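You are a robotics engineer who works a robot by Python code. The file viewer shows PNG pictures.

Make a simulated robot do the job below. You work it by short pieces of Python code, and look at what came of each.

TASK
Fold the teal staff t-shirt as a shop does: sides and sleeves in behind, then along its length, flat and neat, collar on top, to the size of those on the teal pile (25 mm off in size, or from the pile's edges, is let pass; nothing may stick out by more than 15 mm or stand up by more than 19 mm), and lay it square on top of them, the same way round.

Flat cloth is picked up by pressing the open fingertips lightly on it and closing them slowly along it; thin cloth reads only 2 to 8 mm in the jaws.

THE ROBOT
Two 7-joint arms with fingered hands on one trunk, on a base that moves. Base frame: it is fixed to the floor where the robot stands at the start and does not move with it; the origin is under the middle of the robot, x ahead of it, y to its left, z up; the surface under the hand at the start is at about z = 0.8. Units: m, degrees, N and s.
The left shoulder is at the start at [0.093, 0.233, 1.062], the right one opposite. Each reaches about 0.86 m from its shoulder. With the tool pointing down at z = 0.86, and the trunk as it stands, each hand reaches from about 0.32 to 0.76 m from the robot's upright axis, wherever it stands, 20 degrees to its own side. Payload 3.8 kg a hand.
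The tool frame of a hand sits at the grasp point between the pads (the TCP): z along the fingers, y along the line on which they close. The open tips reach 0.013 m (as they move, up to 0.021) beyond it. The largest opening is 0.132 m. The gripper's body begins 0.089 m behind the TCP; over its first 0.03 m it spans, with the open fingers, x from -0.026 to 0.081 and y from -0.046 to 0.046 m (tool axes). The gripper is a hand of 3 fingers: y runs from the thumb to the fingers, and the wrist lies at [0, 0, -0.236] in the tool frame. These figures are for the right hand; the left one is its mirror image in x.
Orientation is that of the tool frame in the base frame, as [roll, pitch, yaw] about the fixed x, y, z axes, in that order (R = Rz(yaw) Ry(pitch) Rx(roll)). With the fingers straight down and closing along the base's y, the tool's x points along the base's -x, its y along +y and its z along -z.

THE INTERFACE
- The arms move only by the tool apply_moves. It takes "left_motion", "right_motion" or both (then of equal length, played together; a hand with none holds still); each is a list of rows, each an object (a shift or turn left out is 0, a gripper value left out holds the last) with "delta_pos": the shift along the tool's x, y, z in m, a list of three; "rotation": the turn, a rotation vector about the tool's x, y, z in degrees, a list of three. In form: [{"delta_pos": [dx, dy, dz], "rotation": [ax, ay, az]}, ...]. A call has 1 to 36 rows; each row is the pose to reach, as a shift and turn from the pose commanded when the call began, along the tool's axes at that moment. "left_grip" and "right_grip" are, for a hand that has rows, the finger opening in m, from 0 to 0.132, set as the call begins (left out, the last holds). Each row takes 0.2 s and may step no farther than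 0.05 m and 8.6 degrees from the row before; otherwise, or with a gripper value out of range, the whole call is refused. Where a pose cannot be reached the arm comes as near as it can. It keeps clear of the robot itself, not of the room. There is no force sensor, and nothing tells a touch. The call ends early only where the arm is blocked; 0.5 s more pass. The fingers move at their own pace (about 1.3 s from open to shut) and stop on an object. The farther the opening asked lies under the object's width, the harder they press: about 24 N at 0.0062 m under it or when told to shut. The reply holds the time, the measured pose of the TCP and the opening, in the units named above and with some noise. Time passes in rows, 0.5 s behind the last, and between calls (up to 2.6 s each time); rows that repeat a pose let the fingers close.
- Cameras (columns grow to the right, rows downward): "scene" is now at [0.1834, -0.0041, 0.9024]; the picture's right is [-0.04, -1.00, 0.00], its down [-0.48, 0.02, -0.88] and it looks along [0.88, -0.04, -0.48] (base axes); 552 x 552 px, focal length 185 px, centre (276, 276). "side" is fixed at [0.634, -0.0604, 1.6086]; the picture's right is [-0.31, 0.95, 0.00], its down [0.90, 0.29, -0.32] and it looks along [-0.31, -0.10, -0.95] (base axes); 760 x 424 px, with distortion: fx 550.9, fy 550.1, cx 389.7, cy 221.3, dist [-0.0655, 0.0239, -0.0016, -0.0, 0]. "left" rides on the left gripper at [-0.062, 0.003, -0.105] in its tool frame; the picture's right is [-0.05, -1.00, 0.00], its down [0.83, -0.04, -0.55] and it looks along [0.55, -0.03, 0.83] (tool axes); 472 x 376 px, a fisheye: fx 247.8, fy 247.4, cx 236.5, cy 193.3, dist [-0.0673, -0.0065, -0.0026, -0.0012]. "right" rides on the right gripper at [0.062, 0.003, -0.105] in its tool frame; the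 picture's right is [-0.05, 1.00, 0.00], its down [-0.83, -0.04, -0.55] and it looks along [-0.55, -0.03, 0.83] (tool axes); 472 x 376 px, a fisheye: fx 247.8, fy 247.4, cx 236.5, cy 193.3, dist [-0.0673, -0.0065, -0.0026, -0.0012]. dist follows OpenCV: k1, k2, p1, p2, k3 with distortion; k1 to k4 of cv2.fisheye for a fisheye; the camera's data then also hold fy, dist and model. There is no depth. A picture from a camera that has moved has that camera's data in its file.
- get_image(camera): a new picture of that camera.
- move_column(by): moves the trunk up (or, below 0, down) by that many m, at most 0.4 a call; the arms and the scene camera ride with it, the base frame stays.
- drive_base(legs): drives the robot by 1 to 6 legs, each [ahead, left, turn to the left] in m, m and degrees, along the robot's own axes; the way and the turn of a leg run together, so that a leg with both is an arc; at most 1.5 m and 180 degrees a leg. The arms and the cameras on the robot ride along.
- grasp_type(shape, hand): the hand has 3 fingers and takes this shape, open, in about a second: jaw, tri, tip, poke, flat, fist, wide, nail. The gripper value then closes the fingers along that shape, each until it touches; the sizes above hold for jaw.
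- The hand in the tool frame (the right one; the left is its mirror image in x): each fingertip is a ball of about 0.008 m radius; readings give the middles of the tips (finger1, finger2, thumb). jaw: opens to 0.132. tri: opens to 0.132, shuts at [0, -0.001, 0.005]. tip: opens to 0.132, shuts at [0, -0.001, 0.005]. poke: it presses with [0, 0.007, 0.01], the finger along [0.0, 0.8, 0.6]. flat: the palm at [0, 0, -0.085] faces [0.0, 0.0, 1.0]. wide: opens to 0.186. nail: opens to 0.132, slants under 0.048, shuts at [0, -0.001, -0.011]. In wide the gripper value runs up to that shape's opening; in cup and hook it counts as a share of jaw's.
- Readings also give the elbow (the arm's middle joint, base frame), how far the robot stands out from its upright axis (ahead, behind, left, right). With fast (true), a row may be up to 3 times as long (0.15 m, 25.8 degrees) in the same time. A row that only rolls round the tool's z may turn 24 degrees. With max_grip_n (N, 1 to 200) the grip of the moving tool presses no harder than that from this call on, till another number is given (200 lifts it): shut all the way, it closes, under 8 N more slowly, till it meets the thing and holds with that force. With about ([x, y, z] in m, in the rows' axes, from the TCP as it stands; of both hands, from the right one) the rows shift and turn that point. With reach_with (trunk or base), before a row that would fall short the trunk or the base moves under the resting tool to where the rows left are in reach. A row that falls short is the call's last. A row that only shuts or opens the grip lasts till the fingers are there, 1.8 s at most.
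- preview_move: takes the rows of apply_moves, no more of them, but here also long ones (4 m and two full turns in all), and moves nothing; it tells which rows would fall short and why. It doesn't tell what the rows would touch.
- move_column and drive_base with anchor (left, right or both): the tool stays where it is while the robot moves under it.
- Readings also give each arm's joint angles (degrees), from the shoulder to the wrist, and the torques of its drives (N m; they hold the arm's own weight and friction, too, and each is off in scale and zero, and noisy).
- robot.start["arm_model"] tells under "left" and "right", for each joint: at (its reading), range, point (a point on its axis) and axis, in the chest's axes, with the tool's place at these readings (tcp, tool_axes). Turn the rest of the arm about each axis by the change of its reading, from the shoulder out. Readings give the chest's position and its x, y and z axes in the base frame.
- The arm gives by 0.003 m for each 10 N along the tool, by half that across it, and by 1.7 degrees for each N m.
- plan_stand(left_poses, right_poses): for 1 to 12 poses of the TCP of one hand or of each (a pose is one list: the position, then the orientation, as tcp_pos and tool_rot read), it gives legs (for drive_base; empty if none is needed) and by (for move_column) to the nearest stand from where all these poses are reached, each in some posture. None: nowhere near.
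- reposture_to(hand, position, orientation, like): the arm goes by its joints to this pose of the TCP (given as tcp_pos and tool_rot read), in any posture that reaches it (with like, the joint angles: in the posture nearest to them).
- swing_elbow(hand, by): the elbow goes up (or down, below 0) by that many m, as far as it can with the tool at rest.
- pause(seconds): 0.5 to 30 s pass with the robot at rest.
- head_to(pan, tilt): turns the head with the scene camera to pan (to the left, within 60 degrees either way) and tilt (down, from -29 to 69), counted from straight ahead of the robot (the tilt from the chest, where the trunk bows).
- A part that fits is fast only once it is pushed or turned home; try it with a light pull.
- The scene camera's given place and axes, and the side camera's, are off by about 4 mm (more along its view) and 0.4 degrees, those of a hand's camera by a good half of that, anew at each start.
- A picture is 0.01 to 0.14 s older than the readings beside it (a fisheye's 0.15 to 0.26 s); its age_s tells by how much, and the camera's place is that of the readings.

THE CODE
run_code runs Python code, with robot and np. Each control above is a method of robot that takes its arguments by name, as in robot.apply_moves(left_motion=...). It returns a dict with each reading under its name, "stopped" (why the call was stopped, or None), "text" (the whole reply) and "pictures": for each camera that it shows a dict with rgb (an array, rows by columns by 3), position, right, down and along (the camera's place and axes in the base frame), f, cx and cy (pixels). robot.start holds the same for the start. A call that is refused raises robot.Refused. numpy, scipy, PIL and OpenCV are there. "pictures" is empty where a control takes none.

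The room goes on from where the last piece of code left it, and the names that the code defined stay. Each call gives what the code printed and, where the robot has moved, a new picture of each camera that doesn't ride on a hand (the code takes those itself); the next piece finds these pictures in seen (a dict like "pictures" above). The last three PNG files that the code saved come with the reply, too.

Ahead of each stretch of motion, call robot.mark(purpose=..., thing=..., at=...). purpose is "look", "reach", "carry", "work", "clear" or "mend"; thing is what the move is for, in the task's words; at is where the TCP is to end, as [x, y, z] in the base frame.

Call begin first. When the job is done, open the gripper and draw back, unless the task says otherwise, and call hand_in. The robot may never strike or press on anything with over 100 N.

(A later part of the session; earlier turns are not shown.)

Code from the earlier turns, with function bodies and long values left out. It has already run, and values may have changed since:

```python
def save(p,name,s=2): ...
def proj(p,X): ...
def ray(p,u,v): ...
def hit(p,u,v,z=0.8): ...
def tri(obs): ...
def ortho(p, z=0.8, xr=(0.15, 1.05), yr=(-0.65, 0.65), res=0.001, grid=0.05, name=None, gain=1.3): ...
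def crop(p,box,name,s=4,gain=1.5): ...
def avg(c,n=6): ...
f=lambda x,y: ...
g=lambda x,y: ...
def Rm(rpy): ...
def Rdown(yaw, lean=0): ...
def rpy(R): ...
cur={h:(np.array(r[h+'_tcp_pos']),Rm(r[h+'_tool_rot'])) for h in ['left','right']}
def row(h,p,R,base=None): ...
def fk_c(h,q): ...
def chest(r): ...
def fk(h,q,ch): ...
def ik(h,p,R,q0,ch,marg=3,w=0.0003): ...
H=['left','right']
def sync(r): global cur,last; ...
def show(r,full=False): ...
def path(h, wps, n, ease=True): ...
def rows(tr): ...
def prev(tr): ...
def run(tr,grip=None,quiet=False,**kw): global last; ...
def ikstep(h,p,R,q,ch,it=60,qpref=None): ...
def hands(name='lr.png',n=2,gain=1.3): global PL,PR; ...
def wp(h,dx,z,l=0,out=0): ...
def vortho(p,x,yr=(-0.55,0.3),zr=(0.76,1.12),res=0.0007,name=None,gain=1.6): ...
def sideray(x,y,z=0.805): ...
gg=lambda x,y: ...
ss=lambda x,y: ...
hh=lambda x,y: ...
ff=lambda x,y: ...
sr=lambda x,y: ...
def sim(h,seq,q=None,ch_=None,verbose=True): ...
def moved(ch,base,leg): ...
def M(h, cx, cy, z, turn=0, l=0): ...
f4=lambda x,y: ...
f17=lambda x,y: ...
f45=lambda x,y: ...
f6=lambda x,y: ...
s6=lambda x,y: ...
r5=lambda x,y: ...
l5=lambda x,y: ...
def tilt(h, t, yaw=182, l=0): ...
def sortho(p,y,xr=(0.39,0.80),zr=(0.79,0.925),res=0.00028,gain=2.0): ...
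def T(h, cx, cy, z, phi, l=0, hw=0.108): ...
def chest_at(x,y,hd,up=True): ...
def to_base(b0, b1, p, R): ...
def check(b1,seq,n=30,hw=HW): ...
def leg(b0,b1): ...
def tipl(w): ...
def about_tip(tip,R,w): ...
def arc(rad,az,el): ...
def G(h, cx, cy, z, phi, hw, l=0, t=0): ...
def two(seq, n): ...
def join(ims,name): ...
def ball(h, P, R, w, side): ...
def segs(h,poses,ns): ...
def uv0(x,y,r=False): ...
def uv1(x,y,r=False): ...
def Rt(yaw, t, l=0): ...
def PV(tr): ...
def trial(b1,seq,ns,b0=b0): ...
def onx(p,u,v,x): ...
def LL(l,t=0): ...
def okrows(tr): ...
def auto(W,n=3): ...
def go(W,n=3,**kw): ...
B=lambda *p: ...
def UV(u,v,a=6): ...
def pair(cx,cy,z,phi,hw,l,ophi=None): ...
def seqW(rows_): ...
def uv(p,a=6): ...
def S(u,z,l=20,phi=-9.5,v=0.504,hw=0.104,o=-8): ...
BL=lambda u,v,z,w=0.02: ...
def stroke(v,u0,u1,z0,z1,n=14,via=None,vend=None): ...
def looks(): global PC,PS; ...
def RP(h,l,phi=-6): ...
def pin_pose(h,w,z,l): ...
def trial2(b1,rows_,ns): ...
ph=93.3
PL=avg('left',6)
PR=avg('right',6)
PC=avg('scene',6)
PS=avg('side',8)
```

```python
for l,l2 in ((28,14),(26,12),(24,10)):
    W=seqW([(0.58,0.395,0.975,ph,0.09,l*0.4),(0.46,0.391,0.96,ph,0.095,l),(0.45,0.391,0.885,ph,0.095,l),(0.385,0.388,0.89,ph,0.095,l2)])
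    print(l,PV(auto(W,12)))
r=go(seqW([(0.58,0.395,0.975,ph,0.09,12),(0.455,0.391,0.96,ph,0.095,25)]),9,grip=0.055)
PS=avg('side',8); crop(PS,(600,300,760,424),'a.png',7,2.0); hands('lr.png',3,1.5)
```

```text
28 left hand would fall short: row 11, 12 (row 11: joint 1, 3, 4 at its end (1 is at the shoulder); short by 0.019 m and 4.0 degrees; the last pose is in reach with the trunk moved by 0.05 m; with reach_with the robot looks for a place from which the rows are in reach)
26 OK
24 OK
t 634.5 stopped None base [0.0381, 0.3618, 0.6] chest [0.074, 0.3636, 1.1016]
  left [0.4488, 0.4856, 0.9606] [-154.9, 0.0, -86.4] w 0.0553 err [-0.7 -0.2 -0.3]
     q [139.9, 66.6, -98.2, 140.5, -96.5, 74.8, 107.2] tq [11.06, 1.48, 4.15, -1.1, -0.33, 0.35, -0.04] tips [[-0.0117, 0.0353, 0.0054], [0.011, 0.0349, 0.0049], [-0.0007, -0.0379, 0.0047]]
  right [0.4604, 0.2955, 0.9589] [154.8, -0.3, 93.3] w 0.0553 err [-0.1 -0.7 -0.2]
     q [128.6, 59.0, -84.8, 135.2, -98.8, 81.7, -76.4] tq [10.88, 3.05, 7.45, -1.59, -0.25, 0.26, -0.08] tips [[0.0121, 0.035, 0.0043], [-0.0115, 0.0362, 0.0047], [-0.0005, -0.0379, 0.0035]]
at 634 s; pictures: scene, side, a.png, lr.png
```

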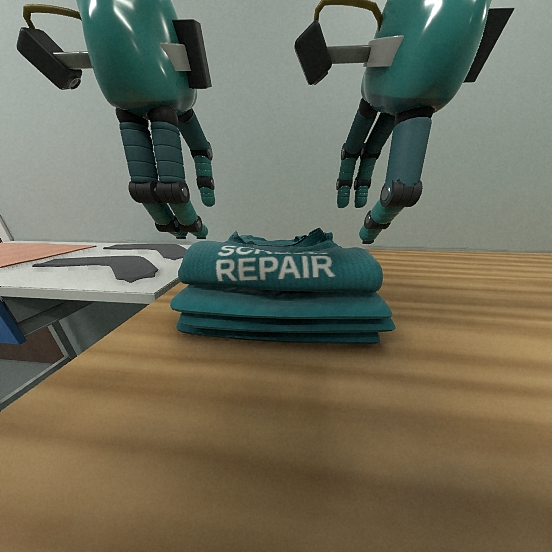

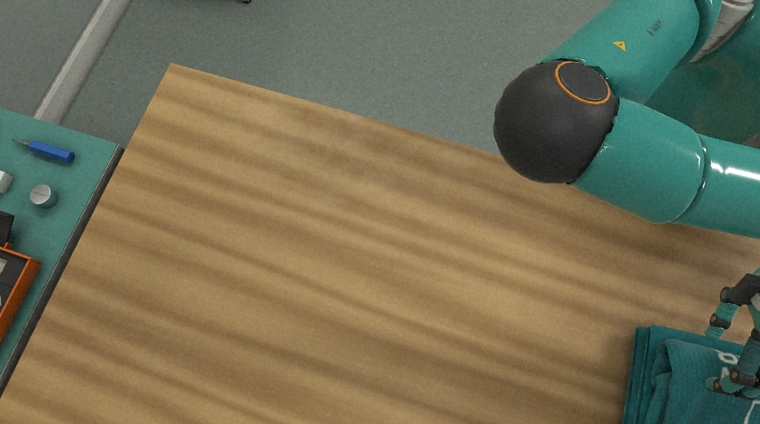

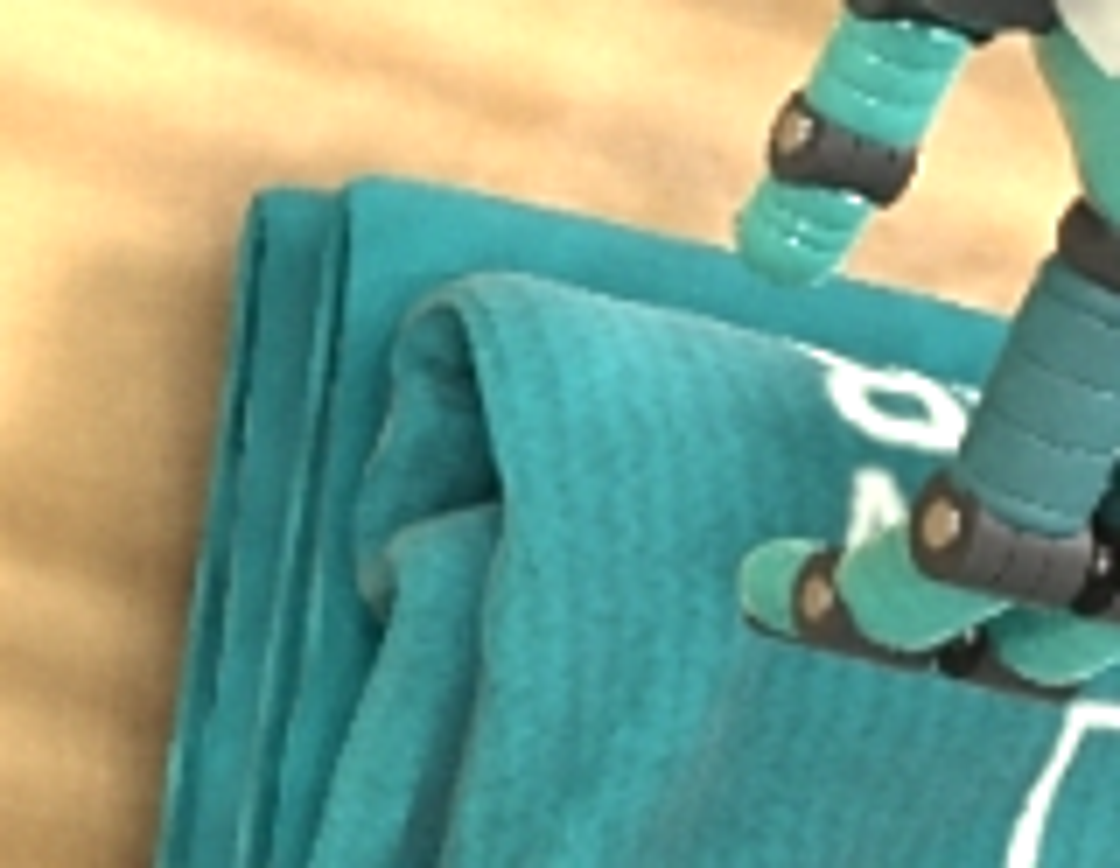

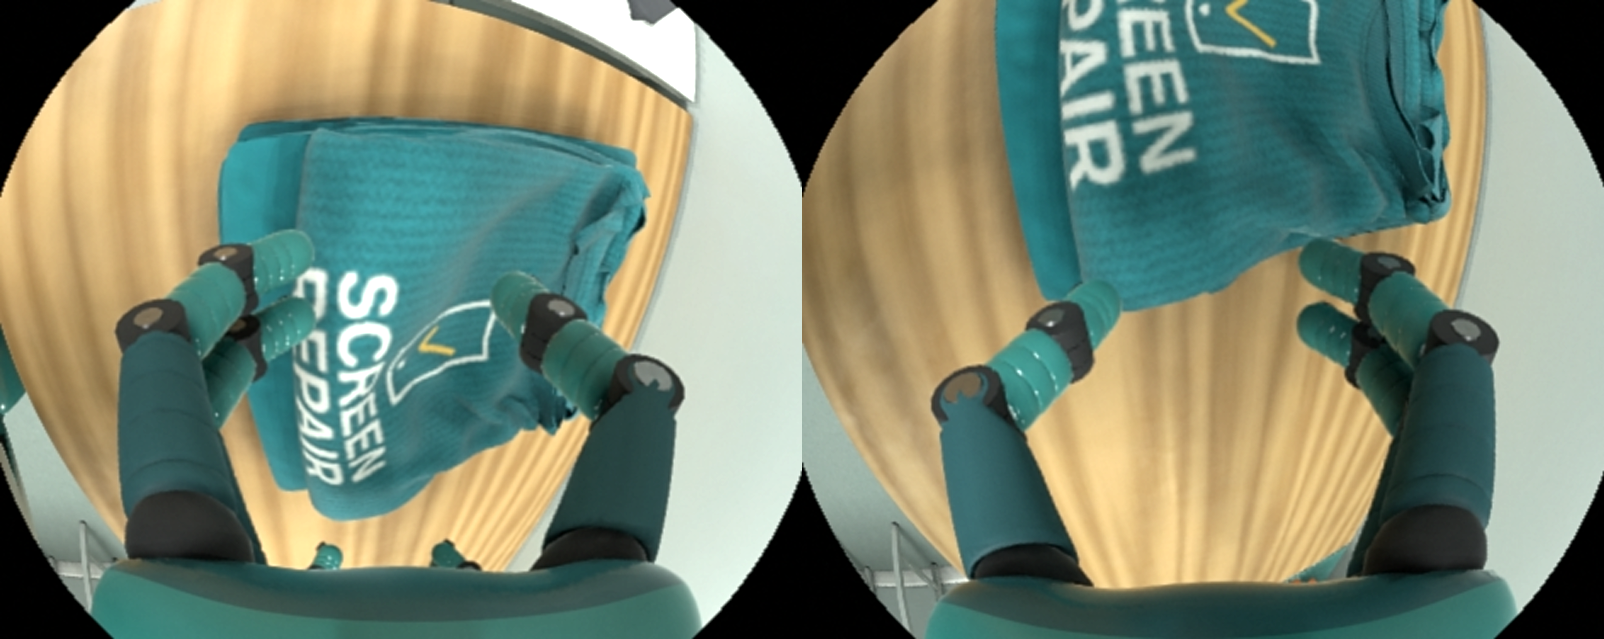

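```python
for n,px,z in [('bulb R',(670,338.9),0.89),('pile corner',(650,325),0.851),('nose',(656,377),0.875),('Z inner',(654,388),0.86)]:
    print(n,hit(PS,*px,z))
o1=ortho(PL,0.888,(0.38,0.56),(0.42,0.56),0.0003,0.01,None,1.6); o2=ortho(PR,0.888,(0.38,0.56),(0.23,0.39),0.0003,0.01,None,1.6); join([o1,o2],'o.png')
print(PL['position'],PR['position'])
```

```text
bulb R [0.445 0.264 0.89 ]
pile corner [0.424 0.251 0.851]
nose [0.496 0.261 0.875]
Z inner [0.508 0.267 0.86 ]
[0.397 0.545 1.053] [0.415 0.355 1.054]
at 634 s; pictures: o.png
```

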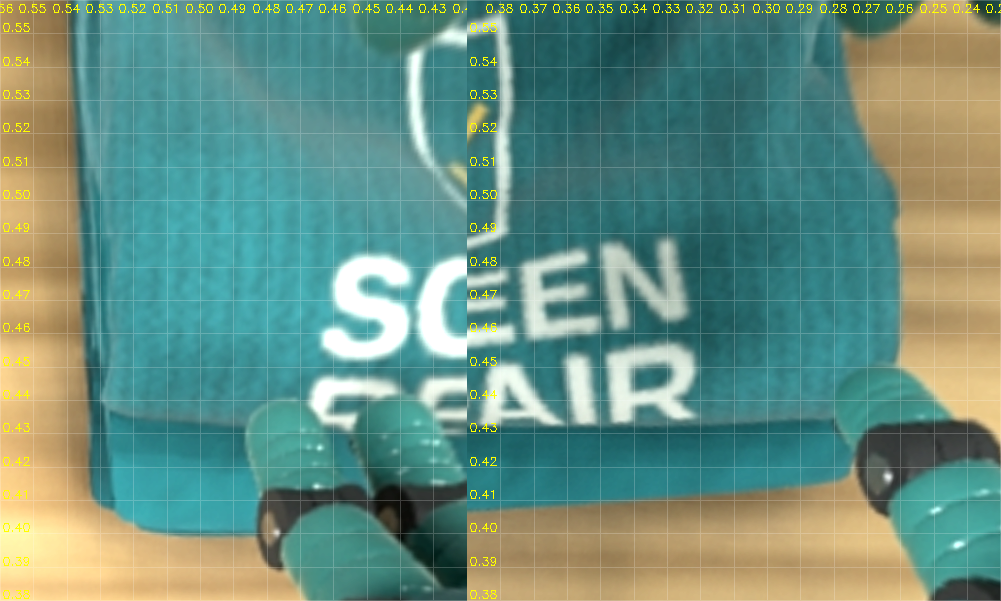

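```python
r=go(seqW([(0.452,0.395,0.91,91.5,0.097,25,93),(0.456,0.395,0.8865,91.5,0.097,25,93)]),6,quiet=True)
r=run({h:[cur[h]]*4 for h in H},grip=0.0,max_grip_n=8)
PS=avg('side',5); crop(PS,(600,300,760,424),'a.png',7,2.0); hands('lr.png',3,1.5)
```

```text
t 637.6 stopped None base [0.0381, 0.3618, 0.6] chest [0.0729, 0.3635, 1.1037]
  left [0.4528, 0.4917, 0.8877] [-155.0, -0.1, -86.9] w 0.0153 err [-0.7 -0.3  0.3]
     q [128.7, 62.9, -103.3, 141.5, -112.8, 72.9, 113.6] tq [10.99, 3.04, 3.44, 0.12, -0.16, 0.3, -0.08] tips [[-0.0127, 0.0159, 0.0058], [0.0121, 0.0179, 0.0052], [0.0, -0.0174, 0.0037]]
  right [0.4582, 0.2984, 0.886] [154.9, -0.1, 93.1] w 0.0187 err [-0.3  0.4  0.4]
     q [120.7, 53.9, -91.7, 136.1, -112.4, 79.6, -69.9] tq [10.65, 2.83, 6.53, -0.36, -0.06, 0.2, 0.01] tips [[0.0115, 0.0193, 0.006], [-0.0121, 0.0195, 0.0062], [0.0, -0.0187, 0.0039]]
at 638 s; pictures: scene, side, a.png, lr.png
```

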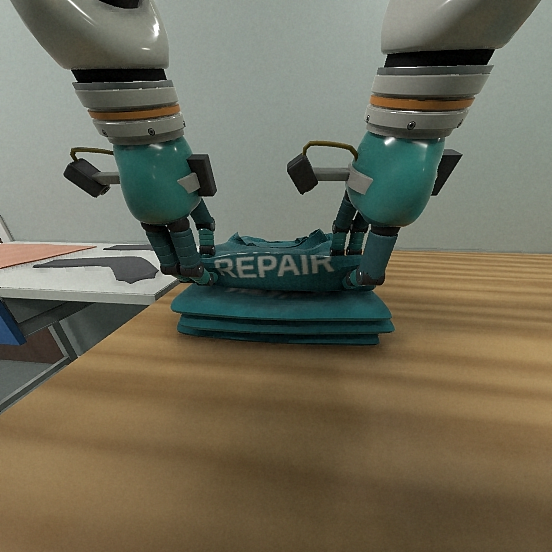

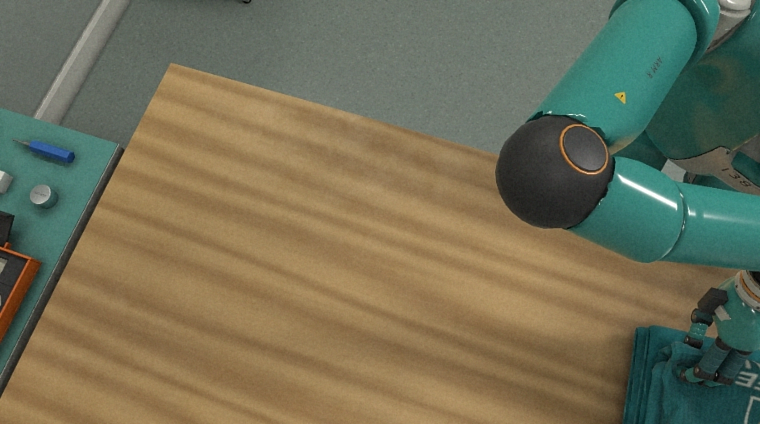

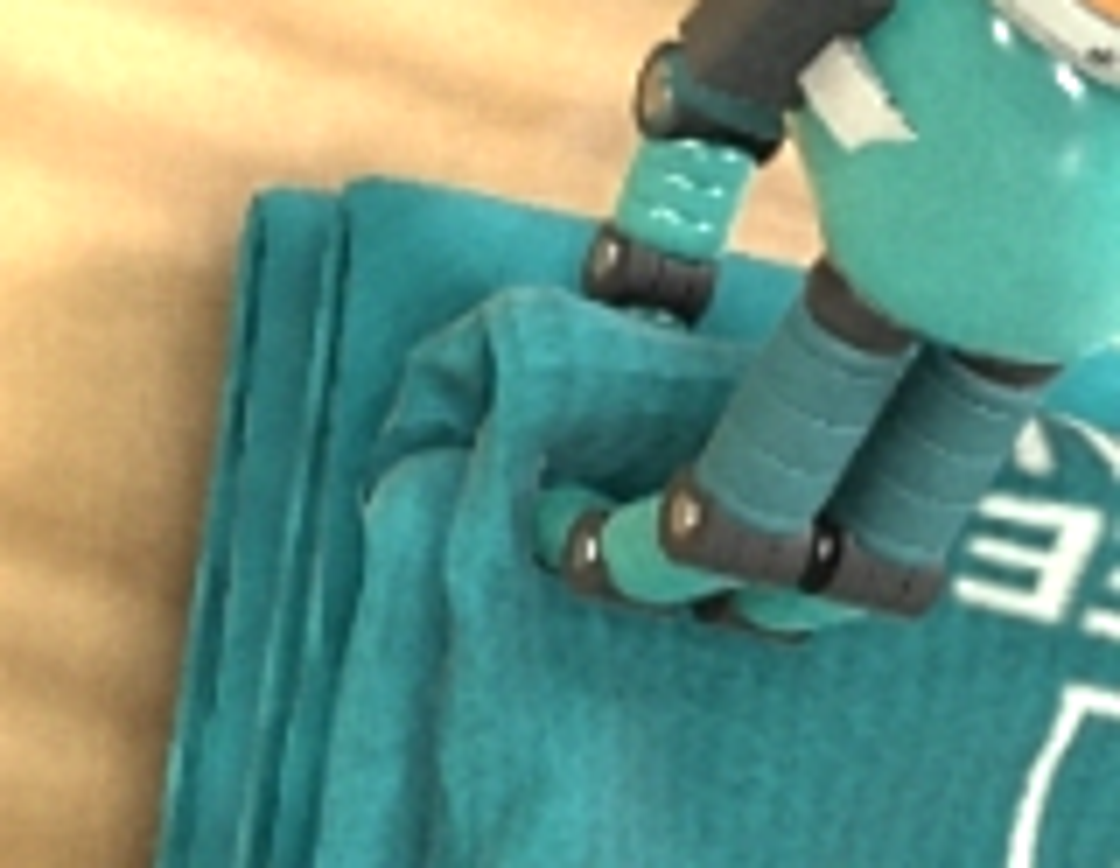

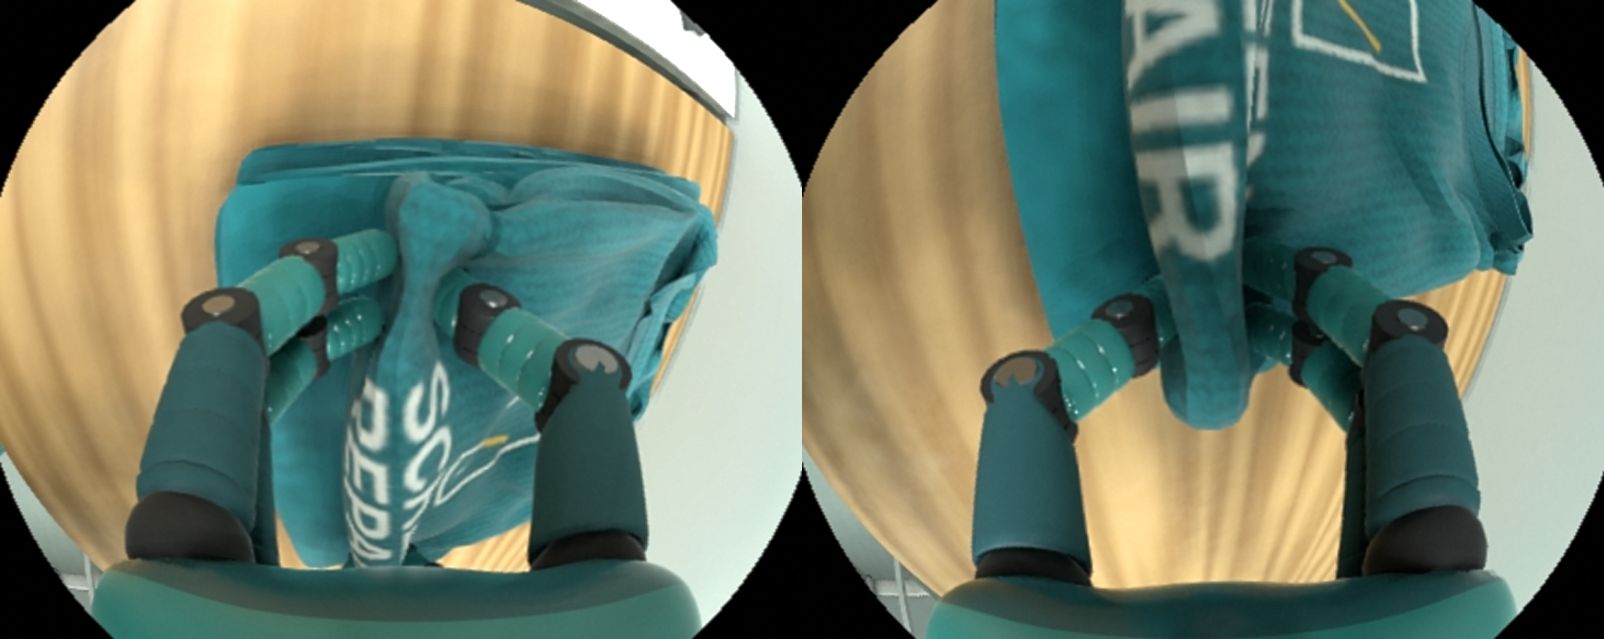

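```python
r=run({h:[cur[h]]*2 for h in H},grip=0.0,max_grip_n=9,quiet=True)
r=go(seqW([(0.44,0.394,0.91,91.8,0.097,21,93),(0.415,0.393,0.918,92.2,0.097,16,93),(0.398,0.392,0.905,92.5,0.097,13,93)]),7)
PS=avg('side',5); crop(PS,(600,280,760,424),'a.png',6,2.0); hands('lr.png',3,1.5)
```

```text
t 641.2 stopped None base [0.0381, 0.3618, 0.6] chest [0.0734, 0.3638, 1.103]
  left [0.3938, 0.4886, 0.9058] [-167.1, -0.1, -86.9] w 0.0004 err [ 0.  -0.3 -0.1]
     q [133.2, 65.3, -99.5, 143.6, -93.3, 70.6, 108.5] tq [9.88, 2.36, 3.58, -0.68, -0.06, 0.19, -0.11] tips [[-0.0121, 0.0042, 0.0065], [0.0121, 0.0056, 0.0055], [0.0007, -0.0168, 0.0052]]
  right [0.4018, 0.2952, 0.9046] [166.9, 0.2, 93.1] w 0.005 err [-0.4  0.1  0.5]
     q [123.9, 55.5, -87.1, 137.8, -94.2, 78.7, -72.6] tq [9.71, 2.92, 6.51, -1.04, -0.04, 0.15, -0.1] tips [[0.0112, 0.0122, 0.0066], [-0.012, 0.0119, 0.0061], [0.0002, -0.0113, 0.004]]
at 641 s; pictures: scene, side, a.png, lr.png
```

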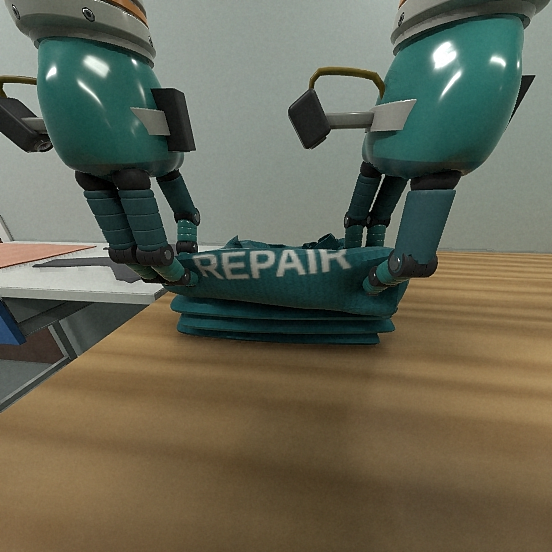

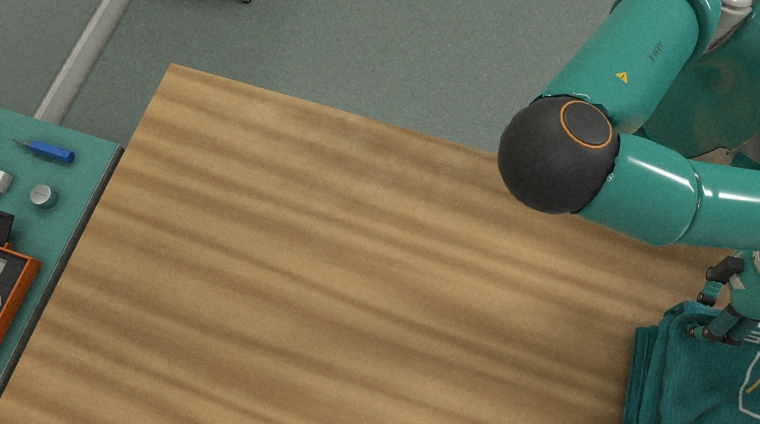

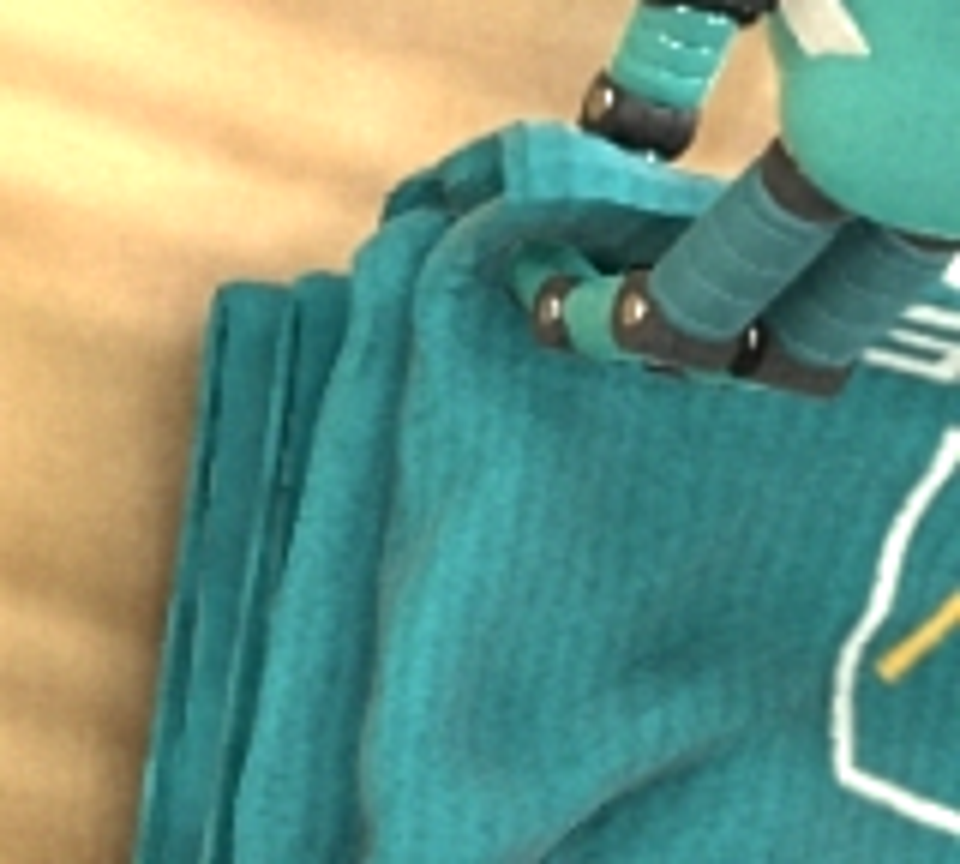

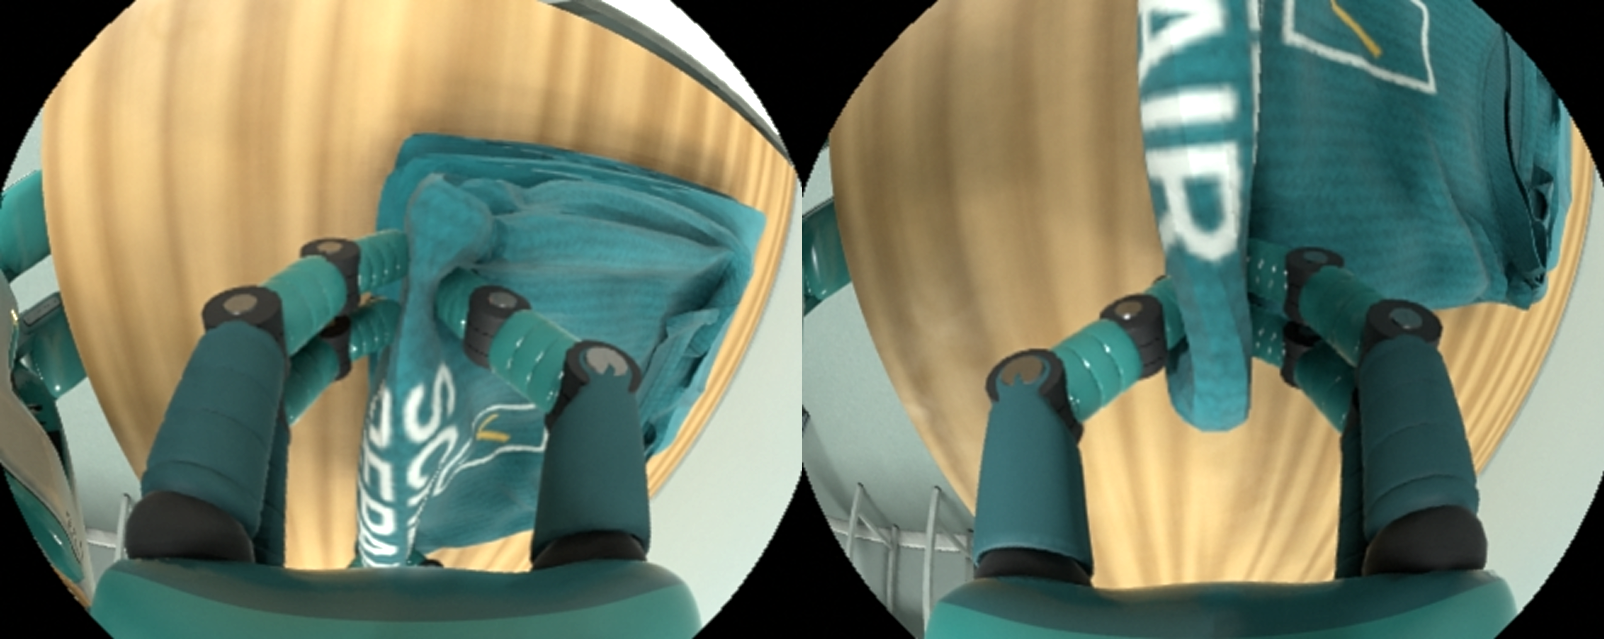

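```python
r=go(seqW([(0.41,0.393,0.94,92.5,0.098,15,93),(0.445,0.394,0.98,92.8,0.098,18,93)]),6)
PS=avg('side',5); crop(PS,(600,280,760,424),'a.png',6,2.0); hands('lr.png',3,1.5); PC=avg('scene',4); crop(PC,(120,130,440,360),'b.png',3.5,1.6)
```

```text
t 643.0 stopped None base [0.0381, 0.3618, 0.6] chest [0.0734, 0.3638, 1.1032]
  left [0.44, 0.492, 0.9809] [-161.9, 0.0, -87.0] w 0.0004 err [-0.2  0.1  0. ]
     q [141.0, 69.9, -95.7, 136.4, -84.5, 75.1, 97.1] tq [10.74, 0.94, 4.15, -1.44, -0.26, 0.43, 0.02] tips [[-0.0121, 0.0042, 0.0065], [0.0121, 0.0056, 0.0055], [0.0007, -0.0168, 0.0052]]
  right [0.4499, 0.2967, 0.9793] [162.0, -0.2, 93.1] w 0.005 err [0.1 0.6 0.2]
     q [130.4, 59.8, -82.3, 130.4, -87.2, 82.0, -83.0] tq [10.88, 2.36, 6.96, -1.51, -0.3, 0.3, 0.02] tips [[0.0112, 0.0122, 0.0066], [-0.012, 0.0119, 0.0061], [0.0002, -0.0113, 0.004]]
at 643 s; pictures: scene, side, a.png, lr.png, b.png
```

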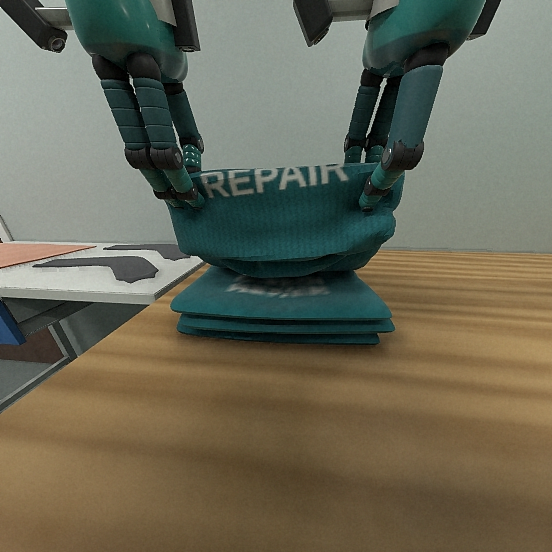

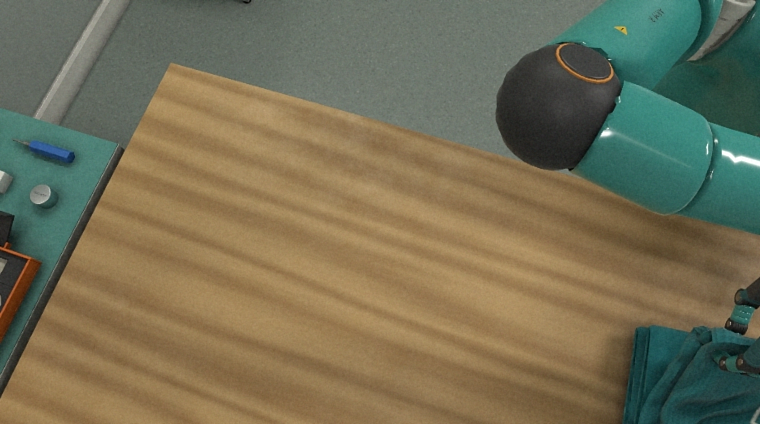

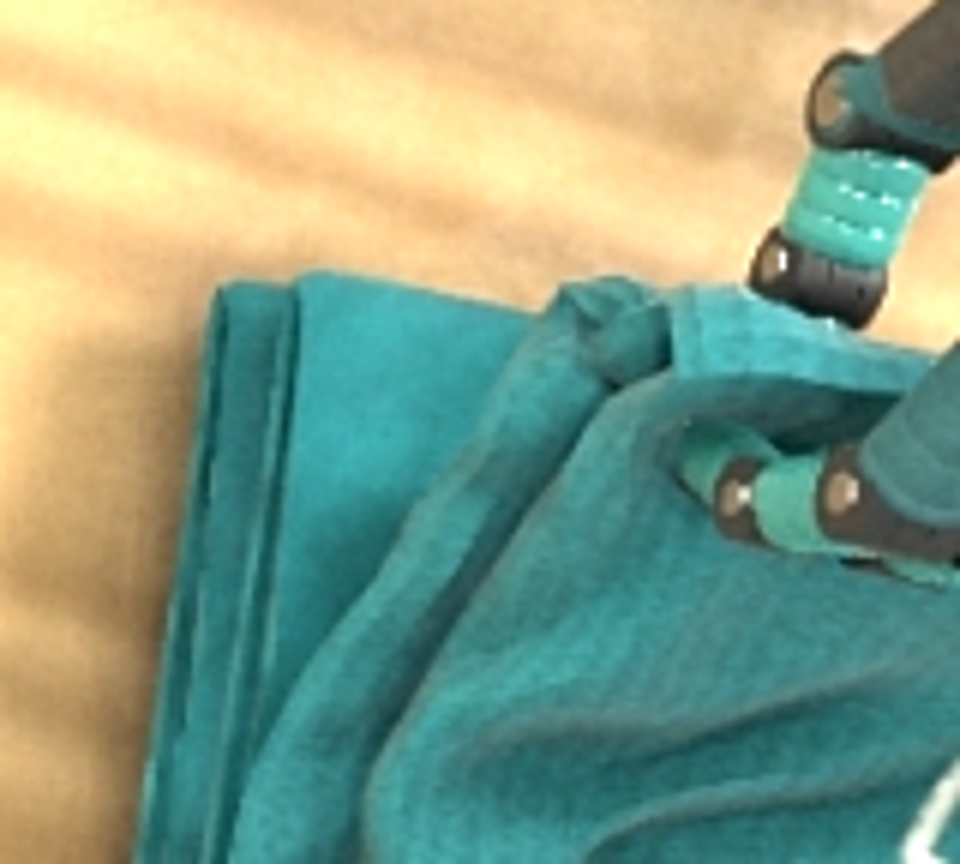

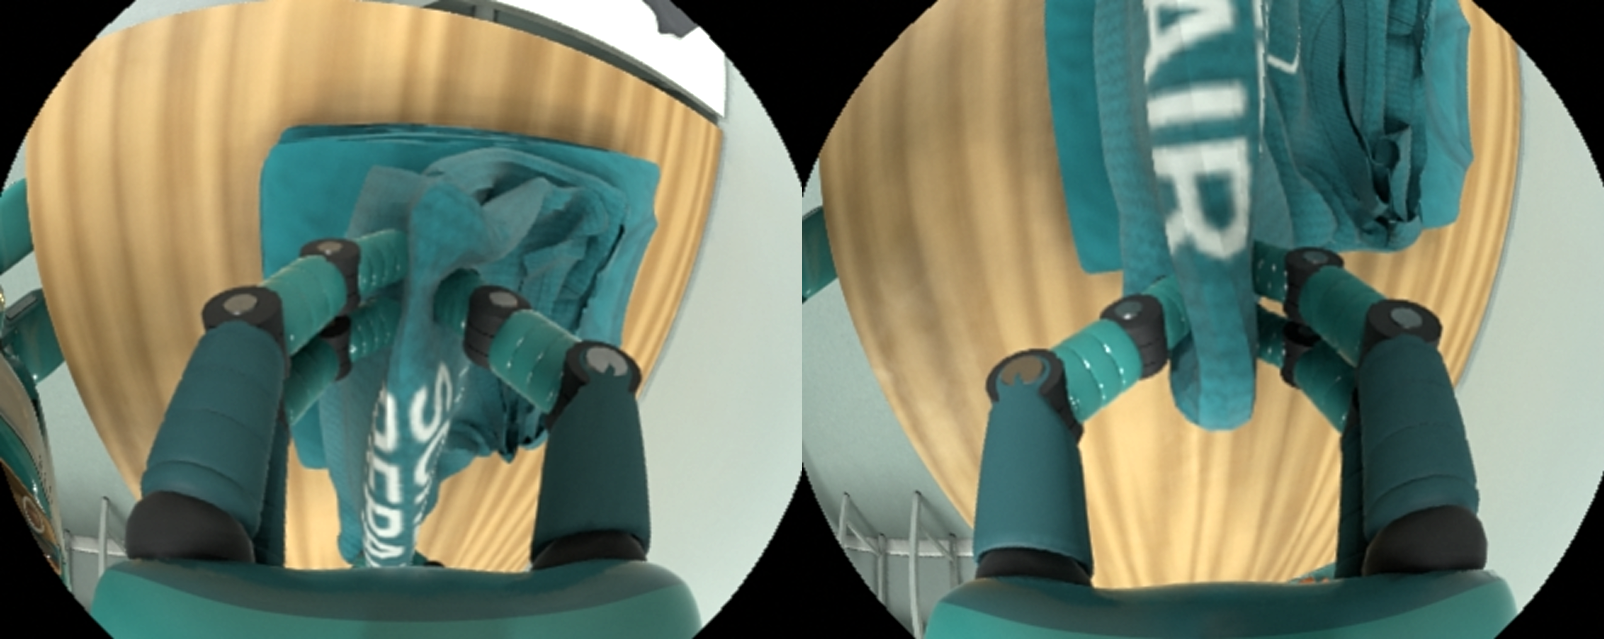

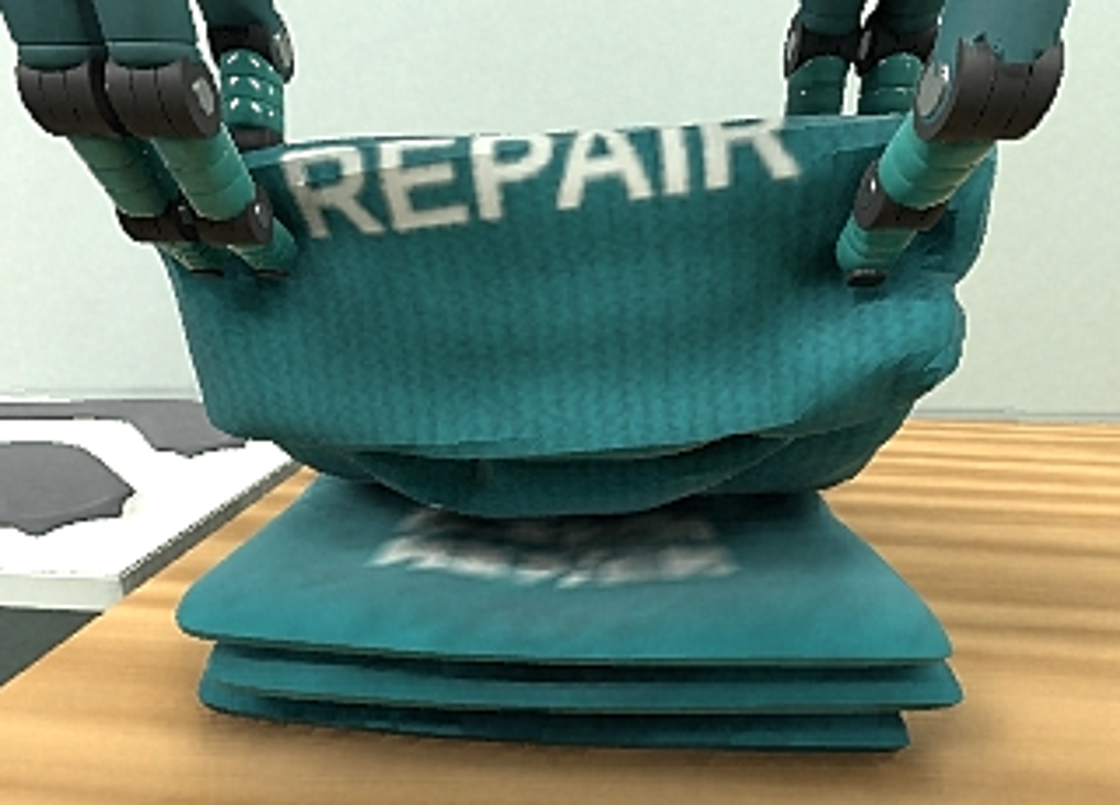

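```python
r=go(seqW([(0.445,0.394,0.985,92.8,0.098,3,93),(0.435,0.394,0.945,92.8,0.098,-8,93)]),7)
PS=avg('side',5); crop(PS,(600,280,760,424),'a.png',6,2.0); hands('lr.png',3,1.5); PC=avg('scene',4); crop(PC,(120,150,440,360),'b.png',3.5,1.6)
```

```text
t 644.9 stopped None base [0.0381, 0.3618, 0.6] chest [0.0736, 0.3638, 1.1028]
  left [0.4296, 0.4914, 0.9458] [171.7, 0.0, -86.9] w 0.0006 err [-0.6 -0.5 -0.1]
     q [131.9, 66.2, -96.4, 118.8, -62.8, 77.7, 76.3] tq [11.94, 3.49, 4.22, -1.09, 0.03, 0.23, -0.06] tips [[-0.0121, 0.0042, 0.0065], [0.0121, 0.0056, 0.0055], [0.0007, -0.0168, 0.0052]]
  right [0.4398, 0.2965, 0.9442] [-171.8, -0.1, 93.1] w 0.005 err [0.  0.4 0.1]
     q [122.8, 55.7, -83.0, 112.4, -67.2, 84.9, -101.2] tq [11.63, 3.93, 7.85, -1.31, 0.11, 0.22, -0.06] tips [[0.0112, 0.0122, 0.0066], [-0.012, 0.0119, 0.0061], [0.0002, -0.0113, 0.004]]
at 645 s; pictures: scene, side, a.png, lr.png, b.png
```

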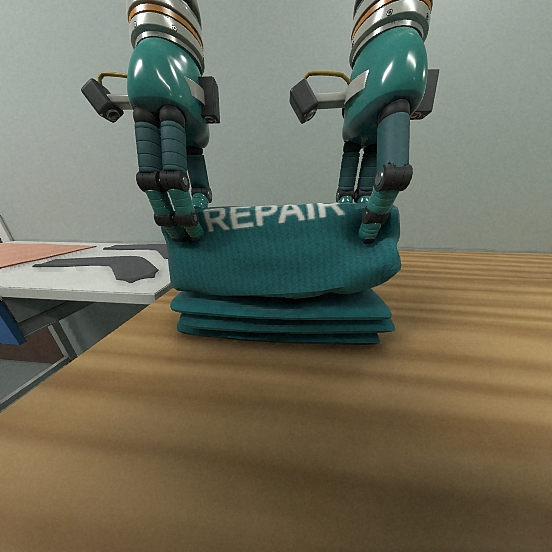

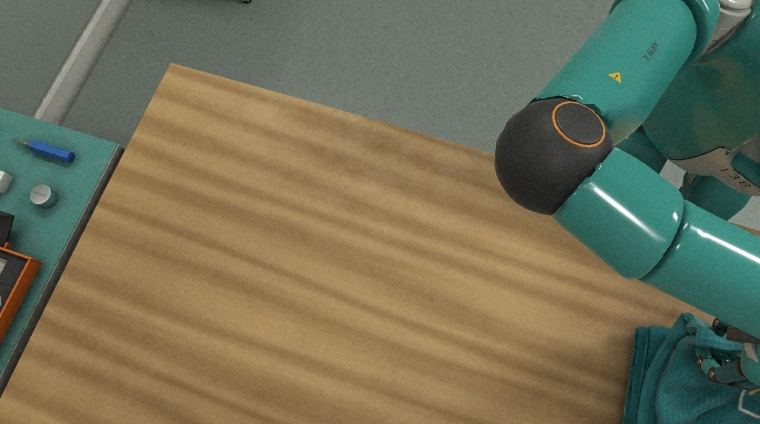

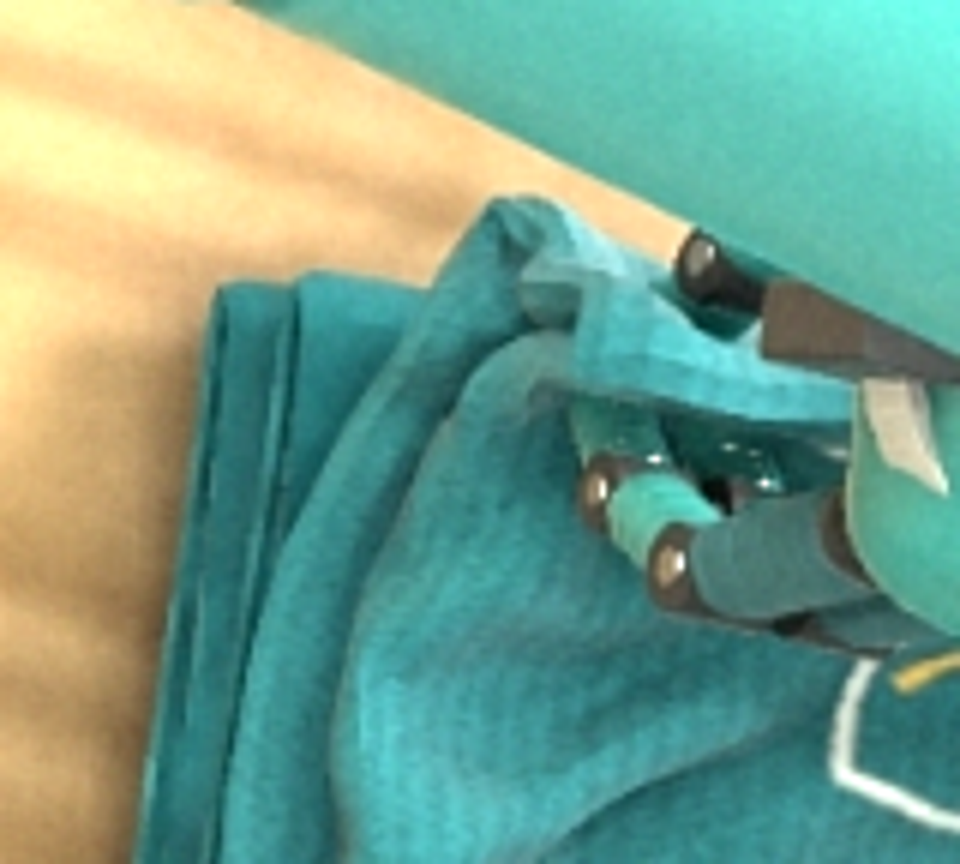

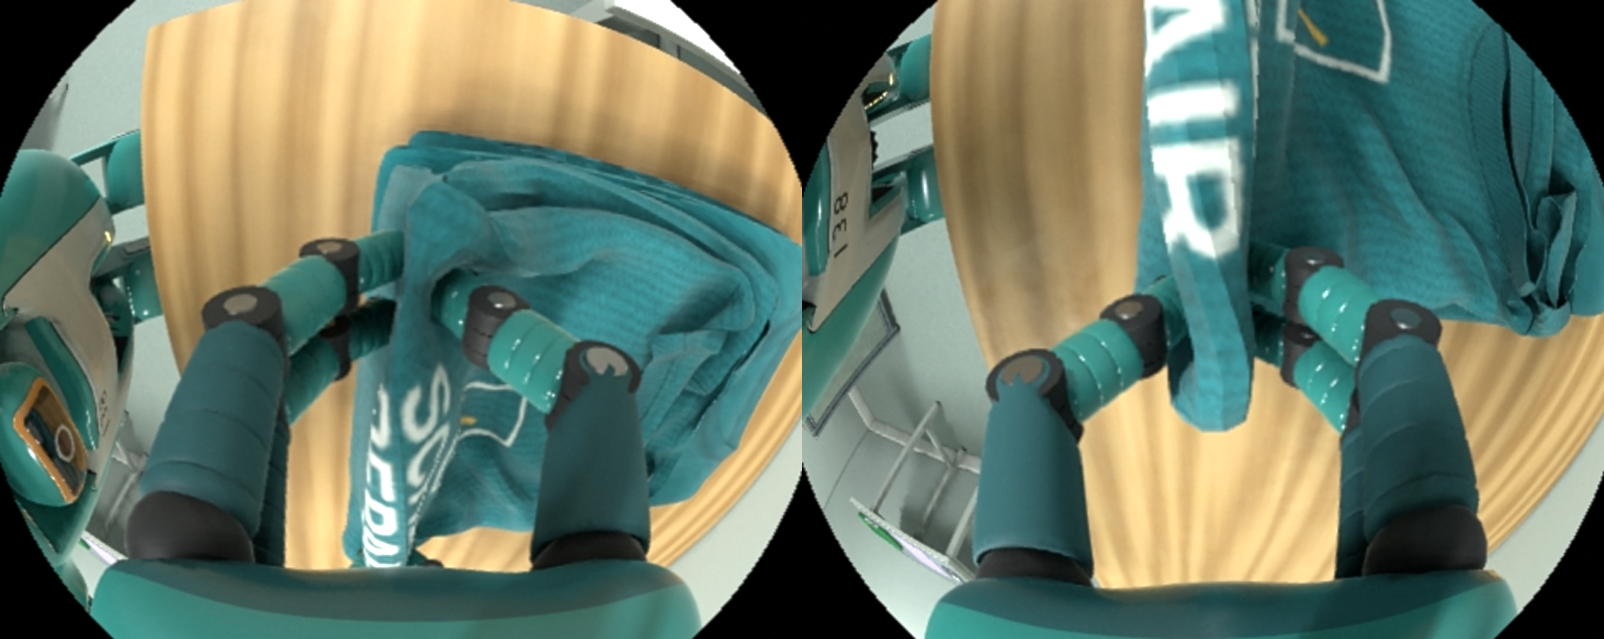

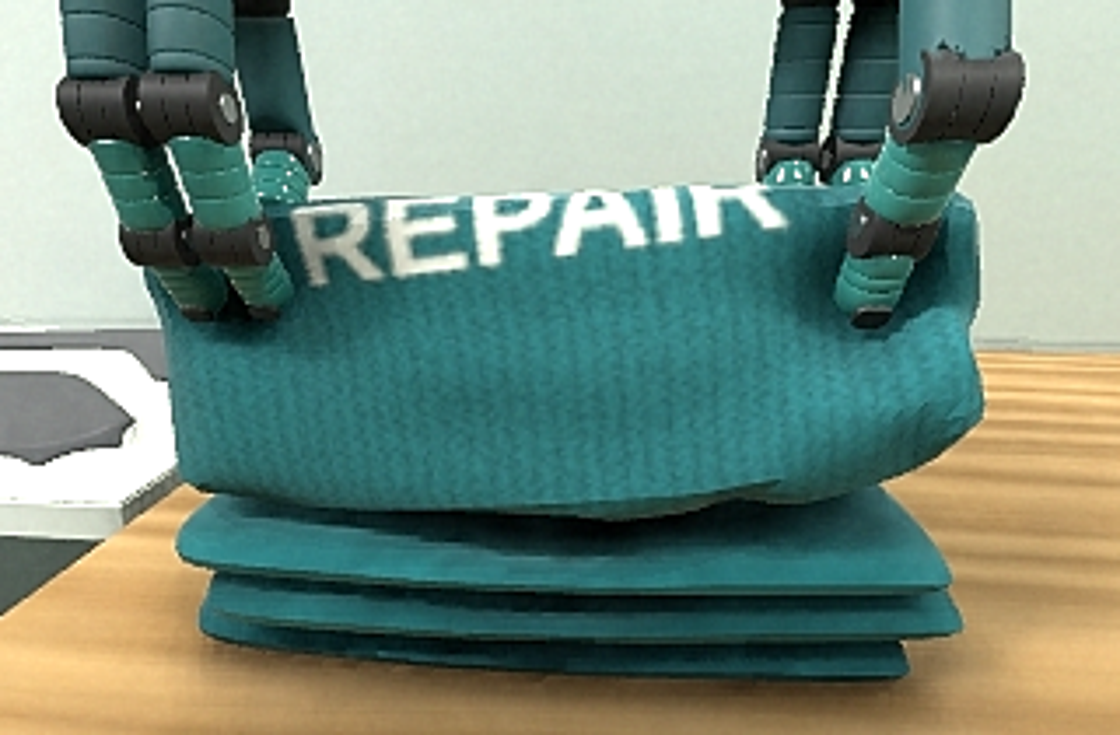

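```python
r=go(seqW([(0.428,0.394,0.922,92.8,0.098,-10,93),(0.42,0.393,0.90,92.8,0.098,-10,93)]),5,quiet=True)
PS=avg('side',4); crop(PS,(600,280,760,424),'c.png',5,2.0)
robot.mark(purpose='clear',thing='teal staff t-shirt: let go of the fold',at=[0.43,0.393,0.96])
r=run({h:[cur[h]]*2 for h in H},grip=0.04,quiet=True)
r=go(seqW([(0.422,0.393,0.93,92.8,0.098,-6,93),(0.44,0.394,0.975,92.8,0.096,0,93)]),5)
PS=avg('side',5); crop(PS,(600,280,760,424),'a.png',6,2.0); hands('lr.png',3,1.5); PC=avg('scene',4); crop(PC,(120,180,440,360),'b.png',3.5,1.6)
```

```text
t 649.7 stopped None base [0.0381, 0.3618, 0.6] chest [0.0733, 0.3638, 1.1031]
  left [0.4352, 0.4905, 0.9761] [179.9, 0.2, -86.9] w 0.0407 err [-0.1  0.6  0.2]
     q [136.7, 68.0, -94.8, 122.8, -66.6, 78.1, 81.2] tq [11.75, 2.33, 4.73, -1.65, 0.01, 0.17, -0.07] tips [[-0.012, 0.0283, 0.0047], [0.0125, 0.0275, 0.0048], [-0.0002, -0.0289, 0.0039]]
  right [0.4452, 0.2976, 0.9742] [-179.9, -0.2, 93.0] w 0.0403 err [ 0.5 -0.5  0.1]
     q [126.7, 57.7, -81.0, 116.7, -70.7, 85.1, -96.8] tq [11.92, 2.74, 7.87, -1.68, 0.07, 0.18, -0.07] tips [[0.0118, 0.0271, 0.0054], [-0.0129, 0.0272, 0.0052], [0.0006, -0.0295, 0.0042]]
at 650 s; pictures: scene, side, a.png, lr.png, b.png
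```

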